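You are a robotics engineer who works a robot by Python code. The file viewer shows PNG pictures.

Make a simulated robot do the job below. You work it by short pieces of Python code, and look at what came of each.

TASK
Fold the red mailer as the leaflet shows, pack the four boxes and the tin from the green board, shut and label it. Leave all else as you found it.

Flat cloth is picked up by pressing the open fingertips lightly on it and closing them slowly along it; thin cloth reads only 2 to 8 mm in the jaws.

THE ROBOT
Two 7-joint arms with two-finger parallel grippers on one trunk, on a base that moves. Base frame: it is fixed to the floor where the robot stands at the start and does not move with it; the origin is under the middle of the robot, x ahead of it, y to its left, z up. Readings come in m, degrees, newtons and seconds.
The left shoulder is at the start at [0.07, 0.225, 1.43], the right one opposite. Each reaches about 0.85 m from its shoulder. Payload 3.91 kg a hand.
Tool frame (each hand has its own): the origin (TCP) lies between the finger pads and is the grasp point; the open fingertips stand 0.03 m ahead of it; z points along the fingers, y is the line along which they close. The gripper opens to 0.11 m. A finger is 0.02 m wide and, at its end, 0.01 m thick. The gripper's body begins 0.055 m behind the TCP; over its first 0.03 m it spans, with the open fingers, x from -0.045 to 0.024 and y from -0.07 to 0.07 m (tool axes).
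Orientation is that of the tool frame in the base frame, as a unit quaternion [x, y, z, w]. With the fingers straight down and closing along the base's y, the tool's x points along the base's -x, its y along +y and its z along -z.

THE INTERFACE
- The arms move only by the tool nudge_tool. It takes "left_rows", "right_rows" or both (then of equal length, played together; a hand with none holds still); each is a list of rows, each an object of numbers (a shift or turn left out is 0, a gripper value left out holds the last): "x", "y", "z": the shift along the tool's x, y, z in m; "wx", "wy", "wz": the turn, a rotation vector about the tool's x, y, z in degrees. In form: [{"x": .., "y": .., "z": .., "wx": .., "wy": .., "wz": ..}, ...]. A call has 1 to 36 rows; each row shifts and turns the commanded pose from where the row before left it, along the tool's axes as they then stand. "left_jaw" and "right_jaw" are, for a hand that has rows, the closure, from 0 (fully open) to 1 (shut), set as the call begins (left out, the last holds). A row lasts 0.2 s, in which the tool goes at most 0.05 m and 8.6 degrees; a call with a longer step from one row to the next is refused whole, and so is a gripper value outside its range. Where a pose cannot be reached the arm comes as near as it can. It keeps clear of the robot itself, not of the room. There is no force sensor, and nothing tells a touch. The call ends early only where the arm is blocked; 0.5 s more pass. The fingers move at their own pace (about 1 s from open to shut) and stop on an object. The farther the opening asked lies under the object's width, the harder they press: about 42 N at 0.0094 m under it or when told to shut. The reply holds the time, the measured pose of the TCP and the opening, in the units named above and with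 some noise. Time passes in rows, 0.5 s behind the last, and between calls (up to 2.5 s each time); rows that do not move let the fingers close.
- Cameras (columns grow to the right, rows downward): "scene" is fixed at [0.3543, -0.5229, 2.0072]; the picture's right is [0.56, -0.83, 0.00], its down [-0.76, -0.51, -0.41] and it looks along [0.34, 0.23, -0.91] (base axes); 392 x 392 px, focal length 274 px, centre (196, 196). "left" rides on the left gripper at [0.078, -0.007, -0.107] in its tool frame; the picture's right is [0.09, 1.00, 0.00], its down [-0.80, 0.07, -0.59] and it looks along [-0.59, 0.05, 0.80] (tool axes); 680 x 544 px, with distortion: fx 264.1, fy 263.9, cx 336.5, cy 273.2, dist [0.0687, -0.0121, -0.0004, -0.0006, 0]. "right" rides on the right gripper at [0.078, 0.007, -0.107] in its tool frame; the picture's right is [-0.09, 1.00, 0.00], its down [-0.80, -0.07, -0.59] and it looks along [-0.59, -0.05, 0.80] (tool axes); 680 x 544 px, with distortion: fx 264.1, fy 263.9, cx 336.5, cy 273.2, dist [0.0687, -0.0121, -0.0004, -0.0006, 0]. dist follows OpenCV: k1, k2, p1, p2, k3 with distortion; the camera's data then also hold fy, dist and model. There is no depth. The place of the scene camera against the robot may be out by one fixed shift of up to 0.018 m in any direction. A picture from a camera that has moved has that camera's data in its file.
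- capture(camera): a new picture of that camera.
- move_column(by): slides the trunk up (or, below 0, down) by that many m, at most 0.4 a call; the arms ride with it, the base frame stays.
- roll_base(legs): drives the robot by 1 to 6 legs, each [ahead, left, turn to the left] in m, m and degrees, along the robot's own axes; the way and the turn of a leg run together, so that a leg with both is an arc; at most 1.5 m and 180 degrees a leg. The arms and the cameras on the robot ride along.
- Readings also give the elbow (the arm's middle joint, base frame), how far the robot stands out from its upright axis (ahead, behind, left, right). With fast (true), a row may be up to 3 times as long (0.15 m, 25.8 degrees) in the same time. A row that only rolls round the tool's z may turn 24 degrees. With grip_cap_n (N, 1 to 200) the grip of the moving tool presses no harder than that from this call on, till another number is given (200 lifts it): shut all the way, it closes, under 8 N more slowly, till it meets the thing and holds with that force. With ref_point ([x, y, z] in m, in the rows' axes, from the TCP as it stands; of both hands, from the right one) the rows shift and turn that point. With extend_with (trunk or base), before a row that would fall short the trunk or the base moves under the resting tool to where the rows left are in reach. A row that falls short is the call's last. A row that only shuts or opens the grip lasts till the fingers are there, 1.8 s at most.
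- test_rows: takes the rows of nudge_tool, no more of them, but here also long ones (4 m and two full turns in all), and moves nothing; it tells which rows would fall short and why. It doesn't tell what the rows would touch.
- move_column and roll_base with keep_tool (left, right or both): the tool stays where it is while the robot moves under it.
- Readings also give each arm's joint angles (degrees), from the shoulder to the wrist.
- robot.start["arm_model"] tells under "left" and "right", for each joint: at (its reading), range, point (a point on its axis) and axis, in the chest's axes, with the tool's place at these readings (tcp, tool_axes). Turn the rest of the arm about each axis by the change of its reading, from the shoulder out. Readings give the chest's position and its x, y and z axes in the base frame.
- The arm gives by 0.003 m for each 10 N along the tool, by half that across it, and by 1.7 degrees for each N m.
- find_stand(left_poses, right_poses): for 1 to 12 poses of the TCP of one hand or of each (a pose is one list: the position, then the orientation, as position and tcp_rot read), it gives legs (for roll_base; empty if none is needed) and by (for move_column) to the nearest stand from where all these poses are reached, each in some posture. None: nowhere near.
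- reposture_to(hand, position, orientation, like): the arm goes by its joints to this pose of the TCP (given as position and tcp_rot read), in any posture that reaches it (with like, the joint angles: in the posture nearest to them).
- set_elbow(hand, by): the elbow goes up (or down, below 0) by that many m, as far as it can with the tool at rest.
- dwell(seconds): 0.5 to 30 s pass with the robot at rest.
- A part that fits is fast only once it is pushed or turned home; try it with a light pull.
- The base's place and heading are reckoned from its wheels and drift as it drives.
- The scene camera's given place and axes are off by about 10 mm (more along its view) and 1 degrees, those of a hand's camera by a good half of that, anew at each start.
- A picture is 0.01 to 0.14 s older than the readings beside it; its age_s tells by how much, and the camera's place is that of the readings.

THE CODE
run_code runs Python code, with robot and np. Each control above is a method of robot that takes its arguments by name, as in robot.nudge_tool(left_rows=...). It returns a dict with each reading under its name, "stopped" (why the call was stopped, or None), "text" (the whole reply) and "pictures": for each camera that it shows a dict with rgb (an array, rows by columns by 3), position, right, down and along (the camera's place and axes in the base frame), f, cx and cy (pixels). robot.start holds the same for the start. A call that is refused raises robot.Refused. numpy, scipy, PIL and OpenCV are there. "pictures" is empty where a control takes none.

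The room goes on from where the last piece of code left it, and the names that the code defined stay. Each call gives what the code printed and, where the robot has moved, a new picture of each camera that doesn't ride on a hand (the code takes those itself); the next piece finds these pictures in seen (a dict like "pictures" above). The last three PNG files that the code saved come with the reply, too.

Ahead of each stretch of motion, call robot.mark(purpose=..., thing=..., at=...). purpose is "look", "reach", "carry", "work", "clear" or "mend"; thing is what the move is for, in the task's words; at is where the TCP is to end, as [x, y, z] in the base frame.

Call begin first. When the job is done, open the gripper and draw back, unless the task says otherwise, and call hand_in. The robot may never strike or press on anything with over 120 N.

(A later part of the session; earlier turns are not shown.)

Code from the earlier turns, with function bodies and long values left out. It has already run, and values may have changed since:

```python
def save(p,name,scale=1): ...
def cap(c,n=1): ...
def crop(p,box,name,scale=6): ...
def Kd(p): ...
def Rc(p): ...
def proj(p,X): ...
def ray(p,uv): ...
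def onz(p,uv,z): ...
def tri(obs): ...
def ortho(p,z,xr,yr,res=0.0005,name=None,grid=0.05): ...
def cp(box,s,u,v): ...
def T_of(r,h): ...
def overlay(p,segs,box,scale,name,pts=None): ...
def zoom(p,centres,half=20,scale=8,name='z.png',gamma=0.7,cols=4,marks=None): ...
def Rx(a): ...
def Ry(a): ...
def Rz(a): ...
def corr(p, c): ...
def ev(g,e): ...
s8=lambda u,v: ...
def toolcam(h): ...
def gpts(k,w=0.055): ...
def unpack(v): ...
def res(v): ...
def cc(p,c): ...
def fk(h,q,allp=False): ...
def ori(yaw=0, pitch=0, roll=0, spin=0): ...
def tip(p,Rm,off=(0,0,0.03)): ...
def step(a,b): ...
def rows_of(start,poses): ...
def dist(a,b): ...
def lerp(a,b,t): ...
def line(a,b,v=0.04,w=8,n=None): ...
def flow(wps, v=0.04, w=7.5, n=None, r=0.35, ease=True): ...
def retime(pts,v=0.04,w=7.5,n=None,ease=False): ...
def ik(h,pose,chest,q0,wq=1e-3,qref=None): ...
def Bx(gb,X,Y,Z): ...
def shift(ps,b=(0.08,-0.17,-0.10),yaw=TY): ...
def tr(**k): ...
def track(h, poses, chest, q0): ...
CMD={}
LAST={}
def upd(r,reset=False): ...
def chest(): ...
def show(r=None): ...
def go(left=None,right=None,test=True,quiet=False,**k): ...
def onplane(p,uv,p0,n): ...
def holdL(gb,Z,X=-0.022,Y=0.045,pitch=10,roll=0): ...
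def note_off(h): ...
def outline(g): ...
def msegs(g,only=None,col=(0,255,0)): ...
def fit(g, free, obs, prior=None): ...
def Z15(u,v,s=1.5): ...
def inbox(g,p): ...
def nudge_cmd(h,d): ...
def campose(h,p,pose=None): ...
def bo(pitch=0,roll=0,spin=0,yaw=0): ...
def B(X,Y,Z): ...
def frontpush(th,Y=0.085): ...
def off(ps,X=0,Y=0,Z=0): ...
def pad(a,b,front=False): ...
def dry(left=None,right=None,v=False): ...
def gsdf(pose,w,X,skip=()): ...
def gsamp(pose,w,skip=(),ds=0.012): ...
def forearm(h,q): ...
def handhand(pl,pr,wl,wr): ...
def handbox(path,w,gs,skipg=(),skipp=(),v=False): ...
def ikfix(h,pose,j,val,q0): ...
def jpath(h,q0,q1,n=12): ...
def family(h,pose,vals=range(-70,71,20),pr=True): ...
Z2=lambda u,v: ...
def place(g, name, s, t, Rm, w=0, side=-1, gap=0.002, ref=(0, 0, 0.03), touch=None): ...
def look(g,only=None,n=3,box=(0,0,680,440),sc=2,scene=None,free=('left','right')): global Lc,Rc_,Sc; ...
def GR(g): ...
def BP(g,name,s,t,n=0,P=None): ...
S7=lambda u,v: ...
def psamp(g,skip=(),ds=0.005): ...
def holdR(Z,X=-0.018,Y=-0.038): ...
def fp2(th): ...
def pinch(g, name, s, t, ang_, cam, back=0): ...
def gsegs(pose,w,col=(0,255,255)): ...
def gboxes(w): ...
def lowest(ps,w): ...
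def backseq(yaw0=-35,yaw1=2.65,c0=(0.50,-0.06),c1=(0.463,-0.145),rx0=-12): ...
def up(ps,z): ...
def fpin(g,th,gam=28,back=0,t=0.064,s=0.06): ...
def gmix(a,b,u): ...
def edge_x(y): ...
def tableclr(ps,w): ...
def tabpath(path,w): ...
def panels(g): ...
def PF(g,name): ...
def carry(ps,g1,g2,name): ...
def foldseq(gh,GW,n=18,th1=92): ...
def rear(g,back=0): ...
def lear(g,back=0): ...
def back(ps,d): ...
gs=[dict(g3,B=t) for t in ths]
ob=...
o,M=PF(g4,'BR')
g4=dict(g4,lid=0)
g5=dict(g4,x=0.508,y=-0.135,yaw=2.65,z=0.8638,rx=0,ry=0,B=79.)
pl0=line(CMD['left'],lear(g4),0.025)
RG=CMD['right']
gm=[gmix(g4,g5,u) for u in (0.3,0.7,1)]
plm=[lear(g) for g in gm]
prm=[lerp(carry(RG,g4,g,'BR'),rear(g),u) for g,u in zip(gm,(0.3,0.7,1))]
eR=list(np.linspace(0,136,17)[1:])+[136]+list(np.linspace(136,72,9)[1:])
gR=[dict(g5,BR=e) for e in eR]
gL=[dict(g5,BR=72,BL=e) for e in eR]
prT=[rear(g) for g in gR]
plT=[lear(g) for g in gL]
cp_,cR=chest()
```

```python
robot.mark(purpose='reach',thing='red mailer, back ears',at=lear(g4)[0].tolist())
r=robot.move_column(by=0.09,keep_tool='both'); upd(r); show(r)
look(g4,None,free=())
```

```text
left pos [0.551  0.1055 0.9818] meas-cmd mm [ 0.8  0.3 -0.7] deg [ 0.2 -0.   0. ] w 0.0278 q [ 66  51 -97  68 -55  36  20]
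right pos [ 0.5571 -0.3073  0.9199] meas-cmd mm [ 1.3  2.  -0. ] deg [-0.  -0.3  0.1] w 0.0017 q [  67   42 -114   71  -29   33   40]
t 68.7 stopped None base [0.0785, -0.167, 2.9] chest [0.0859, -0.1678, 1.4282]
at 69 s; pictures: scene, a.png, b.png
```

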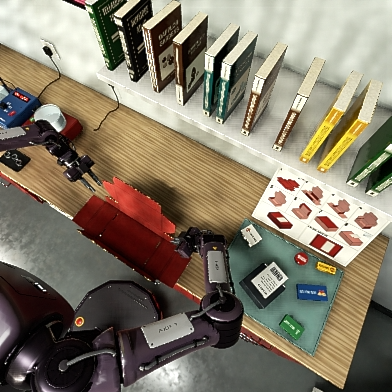

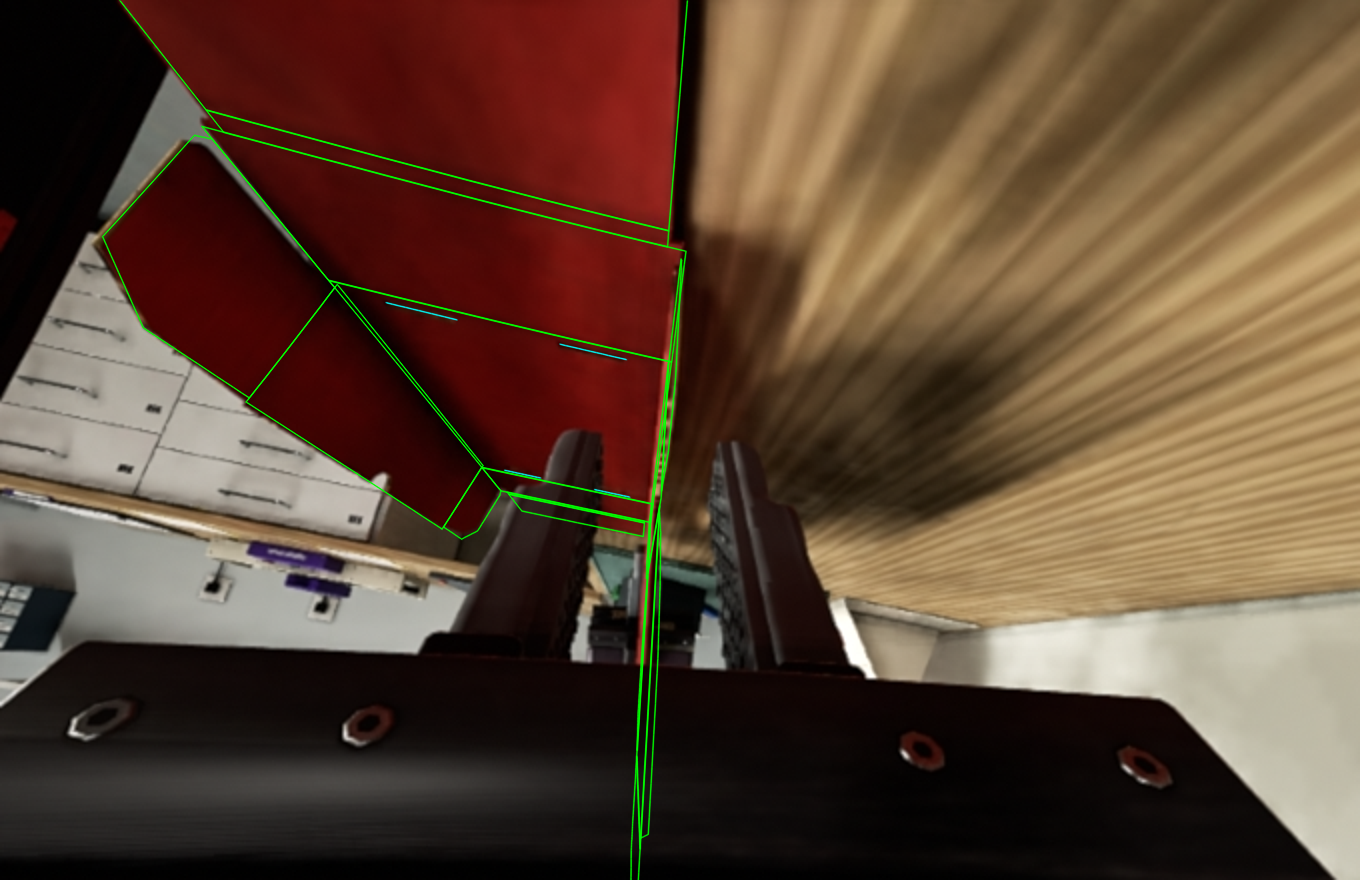

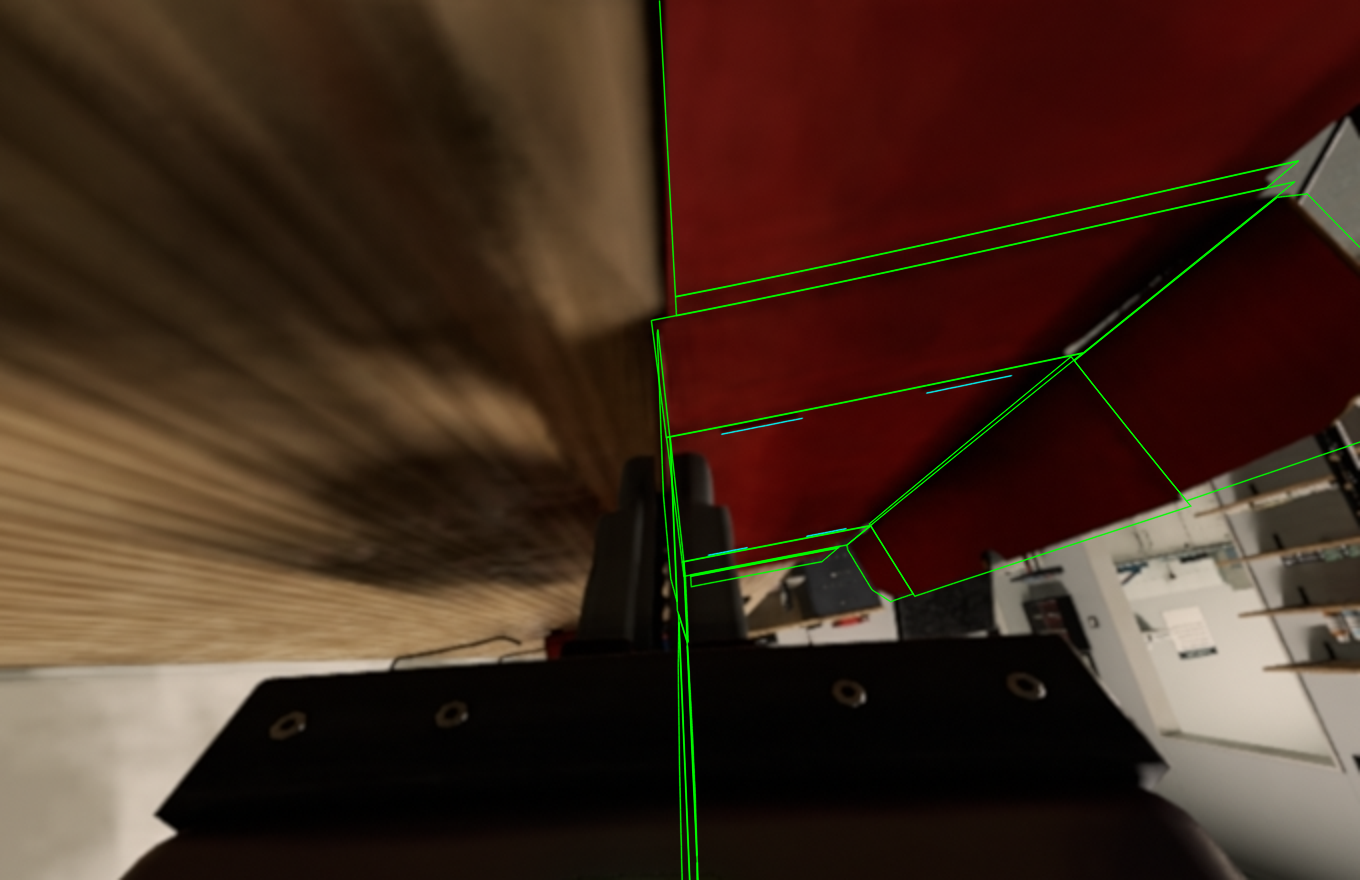

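```python
g5=dict(g4,x=0.495,y=-0.135,yaw=2.65,z=0.8642,rx=0,ry=0,B=79.)
pl0=line(CMD['left'],lear(g4),0.025); RG=CMD['right']
gm=[gmix(g4,g5,u) for u in (0.3,0.7,1)]
plm=[lear(g) for g in gm]; prm=[lerp(carry(RG,g4,g,'BR'),rear(g),u) for g,u in zip(gm,(0.3,0.7,1))]
gR=[dict(g5,BR=e) for e in eR]; gL=[dict(g5,BR=72,BL=e) for e in eR]
prT=[rear(g) for g in gR]; plT=[lear(g) for g in gL]
dry(pl0+plm,[RG]*len(pl0)+prm+prT); dry(pl0+plm+plT)
handhand(pl0+plm+[plm[-1]]*len(prT)+plT,[RG]*len(pl0)+prm+prT,0.003,0.003)
robot.mark(purpose='reach',thing='red mailer, left back ear',at=pl0[-1][0].tolist())
r=go(pl0); r=go([pl0[-1]],left_jaw=1.0)
assert 0.001<r['left_gripper_width']<0.005
robot.mark(purpose='work',thing='red mailer, right back ear',at=prT[15][0].tolist())
r=go(plm,prm+prT)
look(gR[-1],None,free=(),scene=(60,140,240,320))
```

```text
every row is in reach
left 32 end [  62.   32. -101.   47.  -51.   41.   22.    0.] min [  60.   32. -101.   47.  -53.   34.   21.    0.] max [ 64.  48. -97.  66. -49.  41.  23.   0.]
right 32 end [  57.   47. -106.  103.  -17.  -39.  102.    0.] min [  28.    8. -116.   57.  -44.  -96.   40.    0.] max [ 68.  53. -60. 103. -17.  43. 134.   0.]
every row is in reach
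left 32 end [ 35.  52. -79. 103. -20. -38.  85.   0.] min [  25.   15. -101.   47.  -53.  -95.   21.    0.] max [ 64.  56. -64. 104. -12.  41. 112.   0.]
hands (np.float64(0.031), 47, 'wrist', 'body')
EXTRA ["left joints allow a turn about the tool's z of: [230.0, -180.0]"]
left pos [0.5526 0.0494 0.9249] meas-cmd mm [ 0.9 -0.3 -0.8] deg [ 0.3 -0.2 -0. ] w 0.0278 q [ 60  41 -97  62 -49  32  23]
right pos [ 0.5571 -0.3073  0.9199] meas-cmd mm [ 1.3  2.  -0. ] deg [-0.  -0.3  0.2] w 0.0017 q [  67   42 -114   72  -29   33   40]
t 69.8 stopped None base [0.0785, -0.167, 2.9] chest [0.0866, -0.1673, 1.4288]
EXTRA ["left joints allow a turn about the tool's z of: [230.0, -180.0]"]
left pos [0.5528 0.0498 0.9251] meas-cmd mm [ 1.1  0.1 -0.6] deg [ 0.3 -0.2 -0.2] w 0.0022 q [ 60  41 -97  62 -49  32  22]
right pos [ 0.557  -0.3073  0.9198] meas-cmd mm [ 1.2  2.  -0.1] deg [ 0.1 -0.1  0.2] w 0.0017 q [  67   42 -114   71  -29   33   40]
t 70.8 stopped None base [0.0785, -0.167, 2.9] chest [0.0864, -0.167, 1.4288]
EXTRA ["left joints allow a turn about the tool's z of: [240.0, -200.0]", "right joints allow a turn about the tool's z of: [180.0, -300.0]"]
left pos [0.5768 0.0496 0.917 ] meas-cmd mm [ 1.7  1.3 -1.7] deg [-0.2 -0.6 -0.2] w 0.002 q [  61   33 -100   47  -51   41   21]
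right pos [ 0.53   -0.2663  0.9325] meas-cmd mm [-0.1  2.3  1.3] deg [-0.1 -0.1  0.1] w 0.0017 q [  52   48 -101  104  -17  -40   98]
t 76.8 stopped None base [0.0785, -0.167, 2.9] chest [0.0849, -0.1686, 1.4313]
at 77 s; pictures: scene, a.png, b.png, s.png
```

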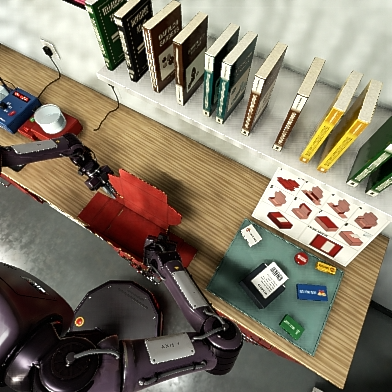

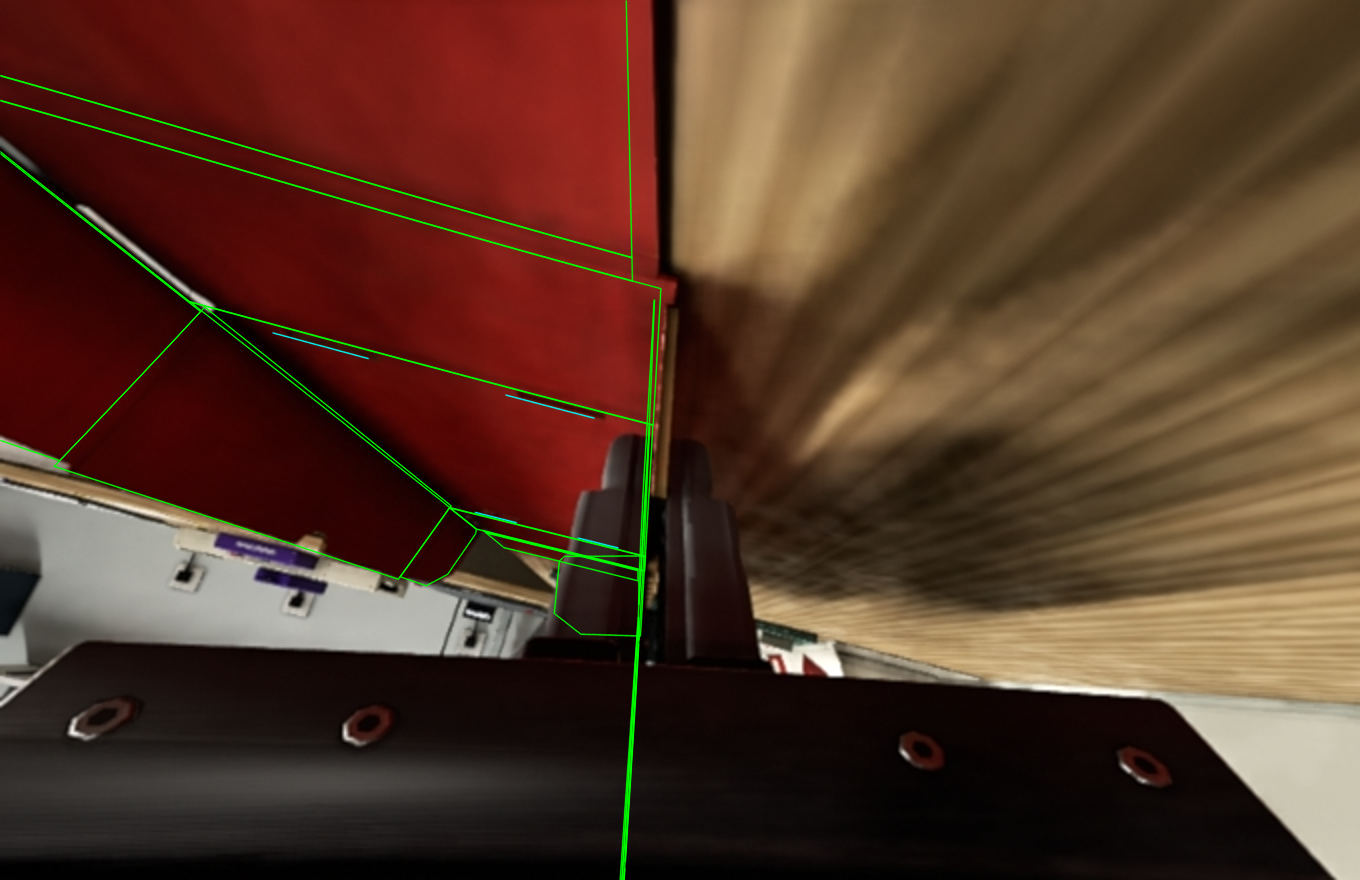

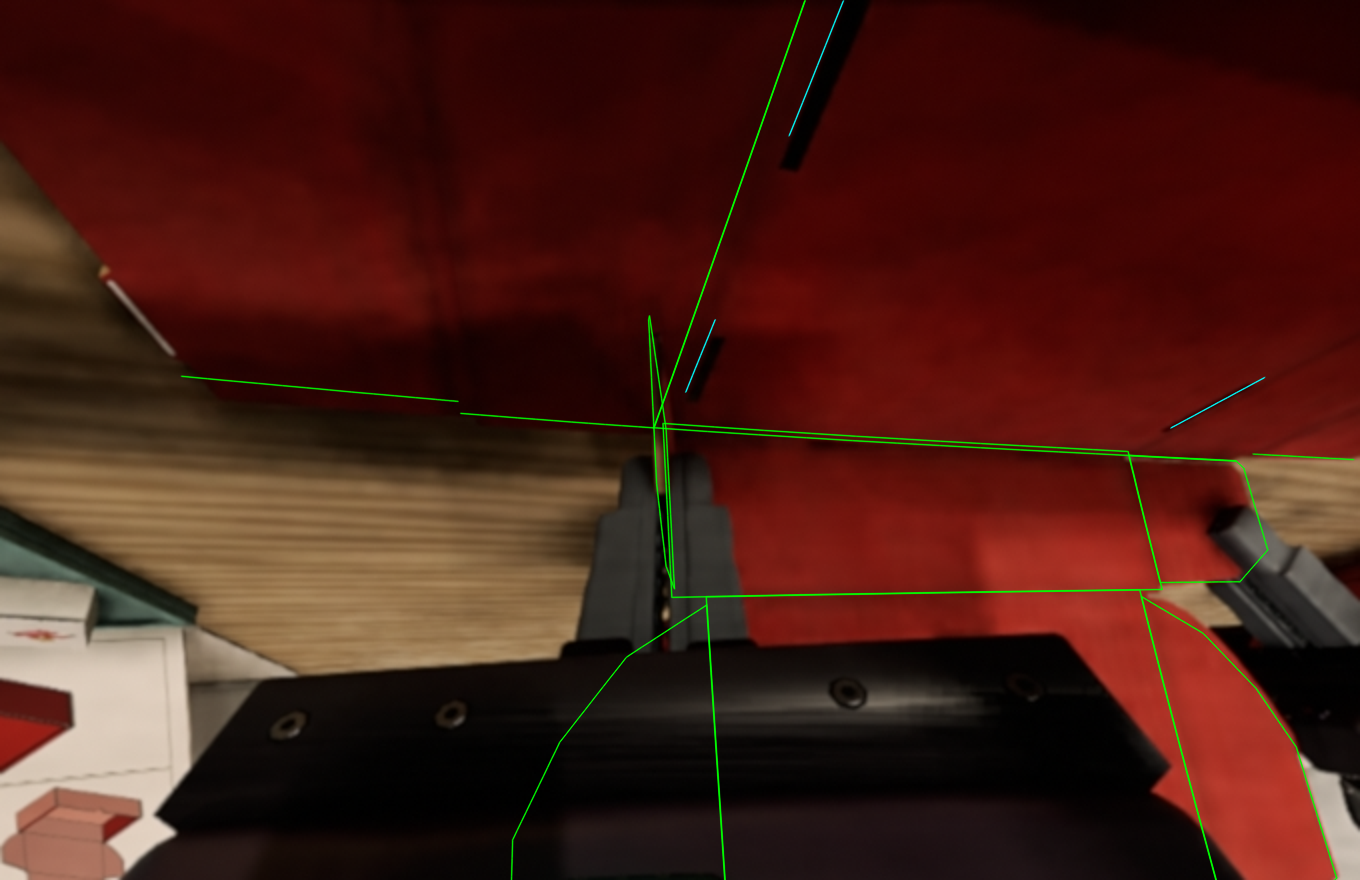

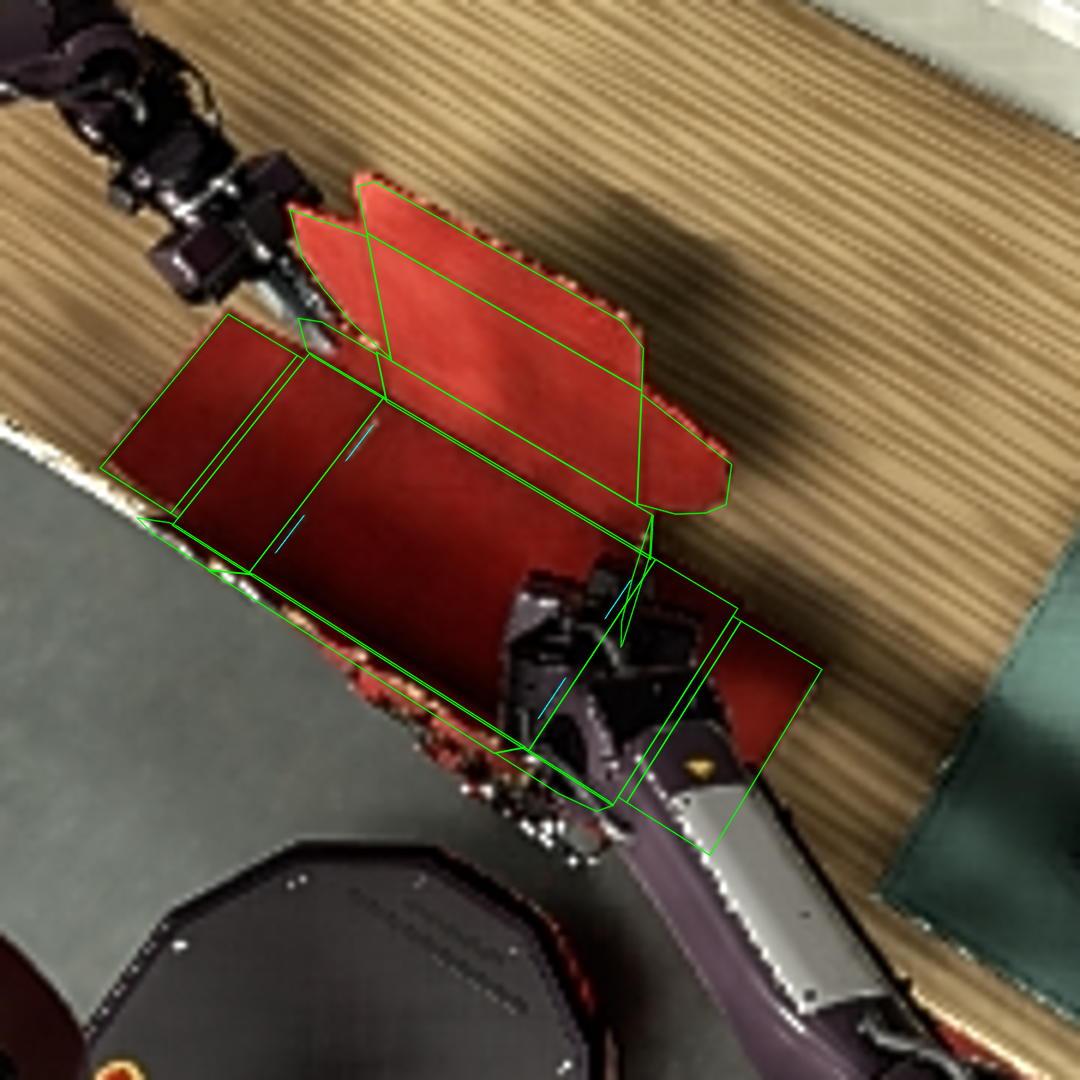

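```python
robot.mark(purpose='work',thing='red mailer, left back ear',at=plT[15][0].tolist())
r=go(plT)
look(gL[-1],None,free=(),scene=(60,140,240,320),box=(0,0,680,544))
```

```text
EXTRA ["left joints allow a turn about the tool's z of: [290.0, -180.0]"]
left pos [0.5172 0.0013 0.927 ] meas-cmd mm [-0.3 -0.  -3.3] deg [ 0.2 -0.3 -0.1] w 0.0018 q [ 33  52 -78 103 -19 -39  84]
right pos [ 0.5307 -0.2665  0.9339] meas-cmd mm [0.6 2.1 2.7] deg [-0.3 -0.4 -0.3] w 0.0017 q [  52   48 -101  104  -18  -40   98]
t 82.1 stopped None base [0.0785, -0.1671, 2.9] chest [0.084, -0.1675, 1.4303]
at 82 s; pictures: scene, a.png, b.png, s.png
```

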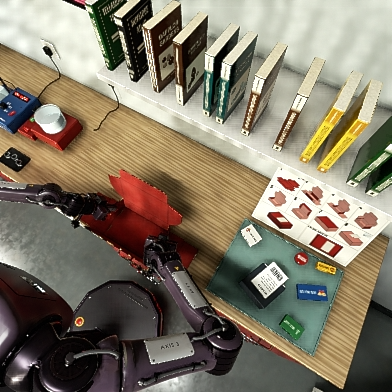

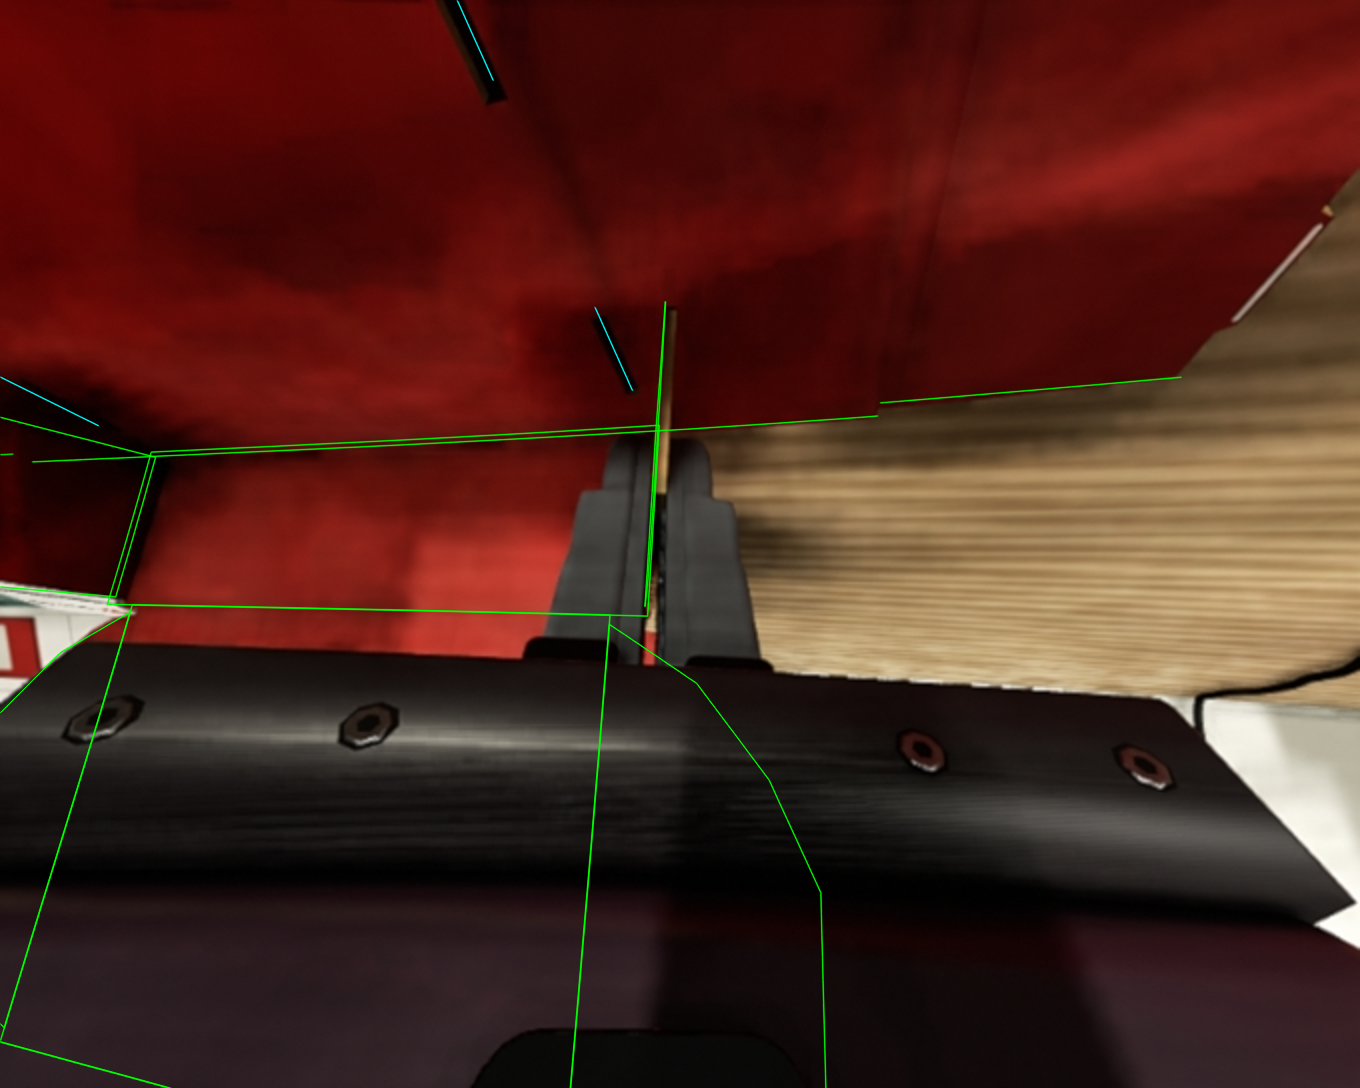

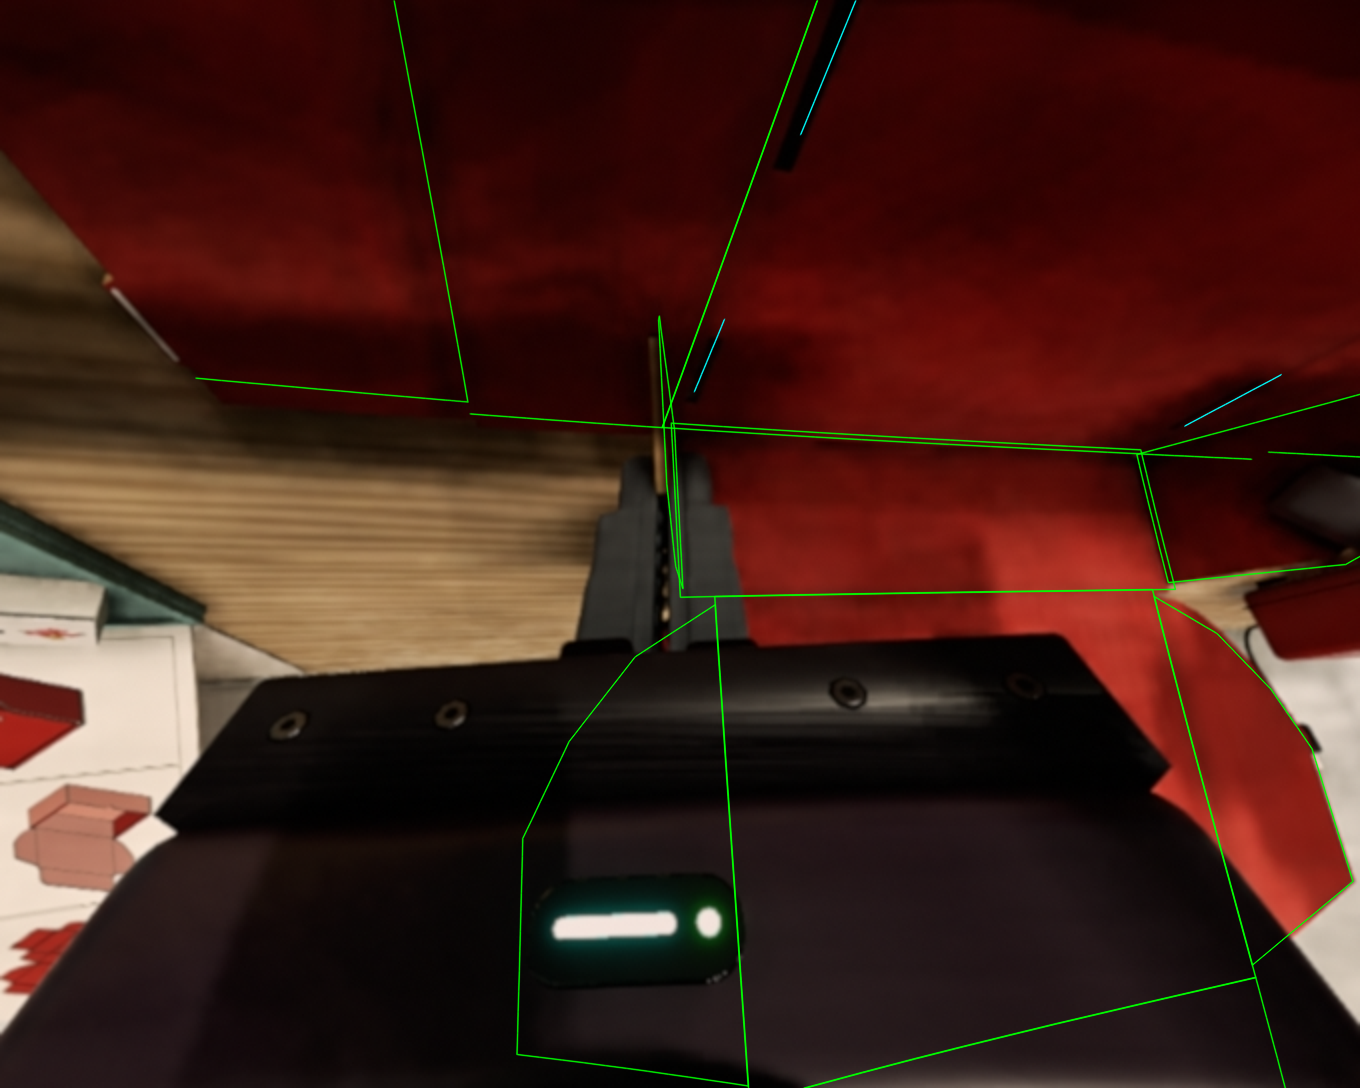

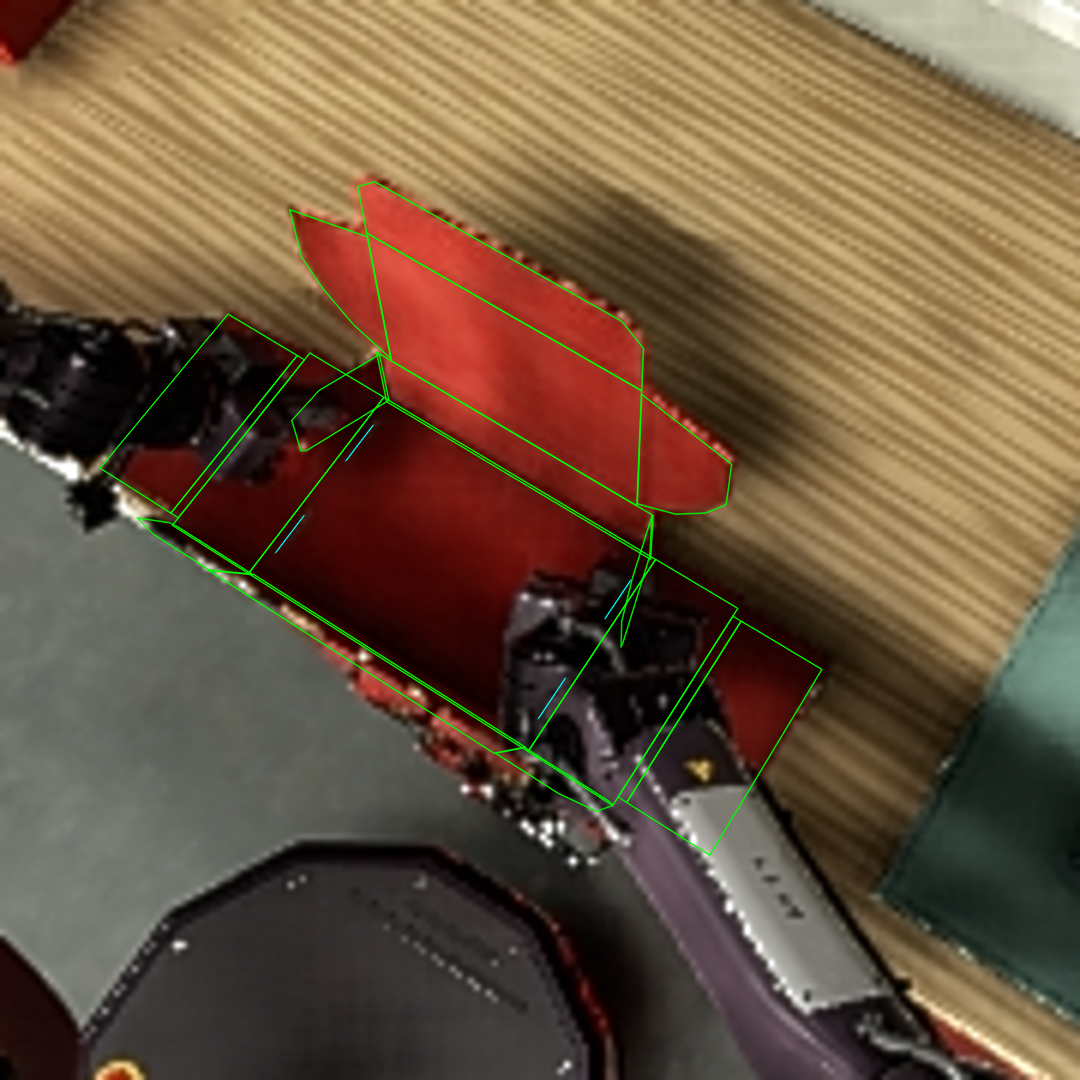

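```python
g6=dict(g5,x=0.4965,y=-0.135,z=0.8635,B=74.,F=74.,BL=70.,BR=70.)
def fear(g,n,bk=0,gam=6): return pinch(g,'F'+n,0.052,0.040,90-gam,1,bk)
for n in 'LR': print(fear(g6,n)[0].round(3),fear(g6,n)[1].round(2).tolist())
P_={}
for h,n in (('left','L'),('right','R')):
    c=CMD[h]; pre=fear(g6,n,0.056)
    P_[h]=[c]*2+flow([c,back(c,0.058),(pre[0]+[0,0,0.008],lerp(c,pre,0.7)[1]),pre],v=0.03,w=8.3,r=0.4)
pl,pr=pad(P_['left'],P_['right']); dry(pl,pr); handbox(pl[4:],0.03,g6); handbox(pr[4:],0.03,g6); handhand(pl,pr,0.03,0.03)
g7=dict(g6,F=79.,x=0.512)
gF=[dict(gmix(g6,g7,min(1,(i+1)/12)),FL=e,FR=e) for i,e in enumerate(eR)]
plT=[fear(g,'L') for g in gF]; prT=[fear(g,'R') for g in gF]
dry(pl+[fear(g6,'L')]+plT,pr+[fear(g6,'R')]+prT); handbox(plT,0.003,gF,skipp=('FL',)); handhand(pl+[fear(g6,'L')]+plT,pr+[fear(g6,'R')]+prT,0.003,0.003)
```

```text
[0.397 0.016 0.912] [[0.02, -0.96, 0.28], [-0.99, -0.04, -0.09], [0.1, -0.28, -0.96]]
[ 0.412 -0.294  0.912] [[-0.07, 0.96, 0.27], [0.99, 0.04, 0.12], [0.1, 0.28, -0.96]]
every row is in reach
left 18 end [-23.  36. -15. 123. -49. -61. 172.   0.] min [-23.  36. -78. 103. -49. -61.  84.   0.] max [ 34.  63. -15. 126. -20. -38. 172.   0.]
right 18 end [-20.  35. -21. 123. -45. -65. 172.   0.] min [ -20.   35. -101.  102.  -45.  -65.   99.    0.] max [ 54.  59. -21. 125. -18. -39. 172.   0.]
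box (0.015, 6, 'tip', 'FL') table (0.102, 4, 'fin')
box (0.015, 6, 'tip', 'FR') table (0.103, 4, 'fin')
hands (np.float64(0.135), 14, 'cam', 'cam')
every row is in reach
left 44 end [ 14.  29. -38.  95. -76. -59. 130.   0.] min [-23.  26. -78.  92. -79. -61.  84.   0.] max [ 34.  63. -15. 126. -20. -38. 172.   0.]
right 44 end [ 16.  27. -42.  94. -76. -60. 134.   0.] min [ -20.   23. -101.   89.  -80.  -65.   91.    0.] max [ 54.  59. -21. 125. -18. -39. 172.   0.]
box (0.009, 15, 'fin', 'F') table (0.052, 1, 'fin')
hands (np.float64(0.019), 34, 'body', 'body')
at 82 s; pictures: scene
```

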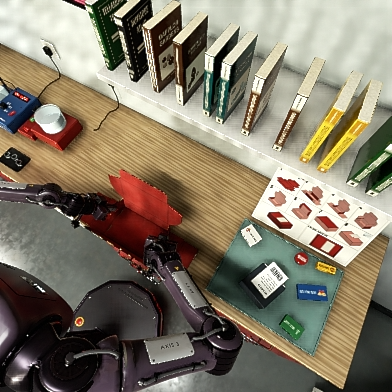

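```python
import inspect
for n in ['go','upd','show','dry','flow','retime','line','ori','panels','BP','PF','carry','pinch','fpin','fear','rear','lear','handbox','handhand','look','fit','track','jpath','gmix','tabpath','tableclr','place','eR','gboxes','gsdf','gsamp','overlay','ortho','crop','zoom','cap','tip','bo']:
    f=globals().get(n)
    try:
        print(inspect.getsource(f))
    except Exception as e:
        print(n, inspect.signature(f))
print(g5); print(g6); print(gF)
look(g5,None)
```

```text
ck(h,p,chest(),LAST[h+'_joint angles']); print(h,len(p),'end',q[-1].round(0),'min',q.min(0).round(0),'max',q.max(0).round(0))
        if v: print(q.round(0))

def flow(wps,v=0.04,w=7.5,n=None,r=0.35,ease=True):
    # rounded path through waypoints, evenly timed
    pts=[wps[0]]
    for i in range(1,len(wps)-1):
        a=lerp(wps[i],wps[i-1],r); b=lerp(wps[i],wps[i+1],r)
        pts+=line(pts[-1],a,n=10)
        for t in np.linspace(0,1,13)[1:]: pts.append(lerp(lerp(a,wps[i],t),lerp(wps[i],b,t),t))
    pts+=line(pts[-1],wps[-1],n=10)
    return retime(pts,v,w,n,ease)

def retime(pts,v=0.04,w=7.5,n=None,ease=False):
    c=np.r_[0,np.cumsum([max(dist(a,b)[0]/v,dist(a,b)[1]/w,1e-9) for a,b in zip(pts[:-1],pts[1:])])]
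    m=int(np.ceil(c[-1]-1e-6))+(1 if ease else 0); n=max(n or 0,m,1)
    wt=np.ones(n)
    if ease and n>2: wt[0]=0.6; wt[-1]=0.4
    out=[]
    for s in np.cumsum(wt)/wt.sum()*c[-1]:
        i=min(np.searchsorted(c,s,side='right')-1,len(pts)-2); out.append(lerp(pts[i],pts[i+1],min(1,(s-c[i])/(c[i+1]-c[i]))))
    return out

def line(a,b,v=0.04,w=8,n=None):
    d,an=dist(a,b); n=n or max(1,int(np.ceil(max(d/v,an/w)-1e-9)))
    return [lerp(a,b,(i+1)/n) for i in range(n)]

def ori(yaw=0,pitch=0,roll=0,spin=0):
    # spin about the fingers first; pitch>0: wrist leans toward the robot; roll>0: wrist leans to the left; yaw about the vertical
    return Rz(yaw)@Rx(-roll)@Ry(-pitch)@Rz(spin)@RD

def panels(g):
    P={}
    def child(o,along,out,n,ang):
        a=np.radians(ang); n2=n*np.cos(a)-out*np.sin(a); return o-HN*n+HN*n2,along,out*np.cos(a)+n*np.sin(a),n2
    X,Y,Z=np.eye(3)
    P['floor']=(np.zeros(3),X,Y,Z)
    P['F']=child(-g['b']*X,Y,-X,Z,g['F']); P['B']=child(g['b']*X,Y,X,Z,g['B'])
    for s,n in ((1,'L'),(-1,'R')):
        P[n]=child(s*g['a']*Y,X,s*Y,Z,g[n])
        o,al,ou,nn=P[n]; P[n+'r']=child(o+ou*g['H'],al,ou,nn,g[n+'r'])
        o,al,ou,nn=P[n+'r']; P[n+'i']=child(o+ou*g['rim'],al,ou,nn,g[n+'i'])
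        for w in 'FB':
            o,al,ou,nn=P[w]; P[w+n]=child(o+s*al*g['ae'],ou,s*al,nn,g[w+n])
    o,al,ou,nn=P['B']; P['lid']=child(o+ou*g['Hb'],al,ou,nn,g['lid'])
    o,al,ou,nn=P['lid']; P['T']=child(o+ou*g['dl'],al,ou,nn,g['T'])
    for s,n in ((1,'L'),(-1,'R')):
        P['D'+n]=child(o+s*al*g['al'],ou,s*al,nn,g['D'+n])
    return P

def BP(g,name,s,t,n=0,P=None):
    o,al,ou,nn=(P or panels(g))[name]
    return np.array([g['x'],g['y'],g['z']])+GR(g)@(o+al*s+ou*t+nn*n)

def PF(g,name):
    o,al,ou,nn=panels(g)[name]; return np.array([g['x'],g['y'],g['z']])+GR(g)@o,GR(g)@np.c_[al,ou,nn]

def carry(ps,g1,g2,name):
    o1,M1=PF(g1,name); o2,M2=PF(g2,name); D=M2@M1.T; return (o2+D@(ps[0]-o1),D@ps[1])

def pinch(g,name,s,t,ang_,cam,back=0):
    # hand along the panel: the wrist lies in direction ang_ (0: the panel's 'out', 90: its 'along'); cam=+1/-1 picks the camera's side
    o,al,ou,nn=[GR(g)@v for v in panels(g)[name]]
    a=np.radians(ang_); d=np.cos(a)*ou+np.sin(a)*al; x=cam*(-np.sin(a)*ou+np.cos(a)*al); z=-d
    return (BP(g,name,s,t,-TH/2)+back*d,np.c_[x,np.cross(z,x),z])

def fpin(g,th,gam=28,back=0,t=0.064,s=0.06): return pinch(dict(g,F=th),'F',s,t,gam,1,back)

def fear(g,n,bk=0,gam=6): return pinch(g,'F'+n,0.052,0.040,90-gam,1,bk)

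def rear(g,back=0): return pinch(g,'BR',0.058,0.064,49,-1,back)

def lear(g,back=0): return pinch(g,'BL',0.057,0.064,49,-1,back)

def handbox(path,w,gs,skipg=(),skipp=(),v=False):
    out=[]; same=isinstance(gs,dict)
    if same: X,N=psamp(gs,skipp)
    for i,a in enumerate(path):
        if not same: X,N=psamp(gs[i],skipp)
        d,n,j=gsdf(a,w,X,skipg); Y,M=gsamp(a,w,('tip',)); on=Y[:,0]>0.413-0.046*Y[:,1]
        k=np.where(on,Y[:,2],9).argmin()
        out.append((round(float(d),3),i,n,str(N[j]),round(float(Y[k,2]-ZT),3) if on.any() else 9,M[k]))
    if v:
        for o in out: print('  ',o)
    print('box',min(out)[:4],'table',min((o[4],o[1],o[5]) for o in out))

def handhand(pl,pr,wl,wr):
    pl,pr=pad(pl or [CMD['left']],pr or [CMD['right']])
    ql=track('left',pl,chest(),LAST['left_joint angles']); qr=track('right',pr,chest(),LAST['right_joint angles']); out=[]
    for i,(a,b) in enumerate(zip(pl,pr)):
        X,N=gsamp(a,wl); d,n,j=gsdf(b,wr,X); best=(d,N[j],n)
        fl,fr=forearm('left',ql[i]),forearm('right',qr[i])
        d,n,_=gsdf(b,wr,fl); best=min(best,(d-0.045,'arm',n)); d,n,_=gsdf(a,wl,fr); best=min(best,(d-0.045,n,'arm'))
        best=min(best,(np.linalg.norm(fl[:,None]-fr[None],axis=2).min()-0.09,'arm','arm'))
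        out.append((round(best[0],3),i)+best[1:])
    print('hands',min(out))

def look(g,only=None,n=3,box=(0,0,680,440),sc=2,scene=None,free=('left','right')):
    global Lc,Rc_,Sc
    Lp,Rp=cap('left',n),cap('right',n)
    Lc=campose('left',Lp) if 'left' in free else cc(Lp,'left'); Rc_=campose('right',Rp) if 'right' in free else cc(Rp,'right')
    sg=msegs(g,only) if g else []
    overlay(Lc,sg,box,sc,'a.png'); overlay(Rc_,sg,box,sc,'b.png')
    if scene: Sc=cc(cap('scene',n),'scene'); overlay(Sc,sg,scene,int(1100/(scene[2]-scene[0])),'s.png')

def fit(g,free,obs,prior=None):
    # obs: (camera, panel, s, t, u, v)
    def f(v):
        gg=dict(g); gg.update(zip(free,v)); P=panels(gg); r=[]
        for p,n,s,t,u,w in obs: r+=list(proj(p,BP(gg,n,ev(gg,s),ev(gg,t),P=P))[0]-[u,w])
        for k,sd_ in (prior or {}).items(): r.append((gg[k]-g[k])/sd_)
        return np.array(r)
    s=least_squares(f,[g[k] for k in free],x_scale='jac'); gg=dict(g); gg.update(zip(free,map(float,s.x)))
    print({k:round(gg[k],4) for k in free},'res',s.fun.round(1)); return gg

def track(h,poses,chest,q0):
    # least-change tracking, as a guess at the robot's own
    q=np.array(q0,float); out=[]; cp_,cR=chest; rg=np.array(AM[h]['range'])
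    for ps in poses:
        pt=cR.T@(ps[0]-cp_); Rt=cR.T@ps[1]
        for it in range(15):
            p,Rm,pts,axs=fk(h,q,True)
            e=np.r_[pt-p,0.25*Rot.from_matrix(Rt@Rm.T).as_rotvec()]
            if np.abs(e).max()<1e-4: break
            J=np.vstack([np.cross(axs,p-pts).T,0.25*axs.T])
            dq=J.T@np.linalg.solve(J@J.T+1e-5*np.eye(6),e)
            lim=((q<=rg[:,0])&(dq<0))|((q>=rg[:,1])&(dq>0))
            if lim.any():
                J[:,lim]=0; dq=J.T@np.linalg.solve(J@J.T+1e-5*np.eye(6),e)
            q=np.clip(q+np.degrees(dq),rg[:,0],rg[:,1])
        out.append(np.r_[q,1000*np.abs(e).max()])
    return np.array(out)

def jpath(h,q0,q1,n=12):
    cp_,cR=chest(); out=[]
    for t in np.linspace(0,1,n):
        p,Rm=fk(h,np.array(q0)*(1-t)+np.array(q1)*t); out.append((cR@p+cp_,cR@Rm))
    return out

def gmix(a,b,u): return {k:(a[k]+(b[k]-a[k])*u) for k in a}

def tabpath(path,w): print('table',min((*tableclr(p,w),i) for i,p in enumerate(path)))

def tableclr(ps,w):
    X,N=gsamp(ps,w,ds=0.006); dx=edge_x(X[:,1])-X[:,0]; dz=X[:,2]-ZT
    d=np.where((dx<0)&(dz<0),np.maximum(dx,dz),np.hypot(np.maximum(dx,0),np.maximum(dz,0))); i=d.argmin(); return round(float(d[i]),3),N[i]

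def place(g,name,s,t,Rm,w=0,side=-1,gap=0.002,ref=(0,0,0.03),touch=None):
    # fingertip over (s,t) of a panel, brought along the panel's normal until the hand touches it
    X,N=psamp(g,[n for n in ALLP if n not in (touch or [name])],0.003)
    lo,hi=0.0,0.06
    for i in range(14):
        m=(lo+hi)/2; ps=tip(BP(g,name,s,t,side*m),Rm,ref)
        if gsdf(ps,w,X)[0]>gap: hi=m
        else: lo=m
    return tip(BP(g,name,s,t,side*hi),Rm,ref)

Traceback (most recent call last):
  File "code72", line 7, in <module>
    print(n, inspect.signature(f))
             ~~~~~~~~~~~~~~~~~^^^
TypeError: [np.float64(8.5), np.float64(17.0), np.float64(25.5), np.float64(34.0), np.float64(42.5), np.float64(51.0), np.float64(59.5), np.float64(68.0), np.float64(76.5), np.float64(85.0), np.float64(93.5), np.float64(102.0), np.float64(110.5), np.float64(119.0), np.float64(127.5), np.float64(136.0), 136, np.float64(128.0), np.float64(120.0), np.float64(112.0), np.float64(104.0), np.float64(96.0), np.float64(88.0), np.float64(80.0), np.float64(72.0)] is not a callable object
at 82 s; pictures: none, as the robot has not moved
```

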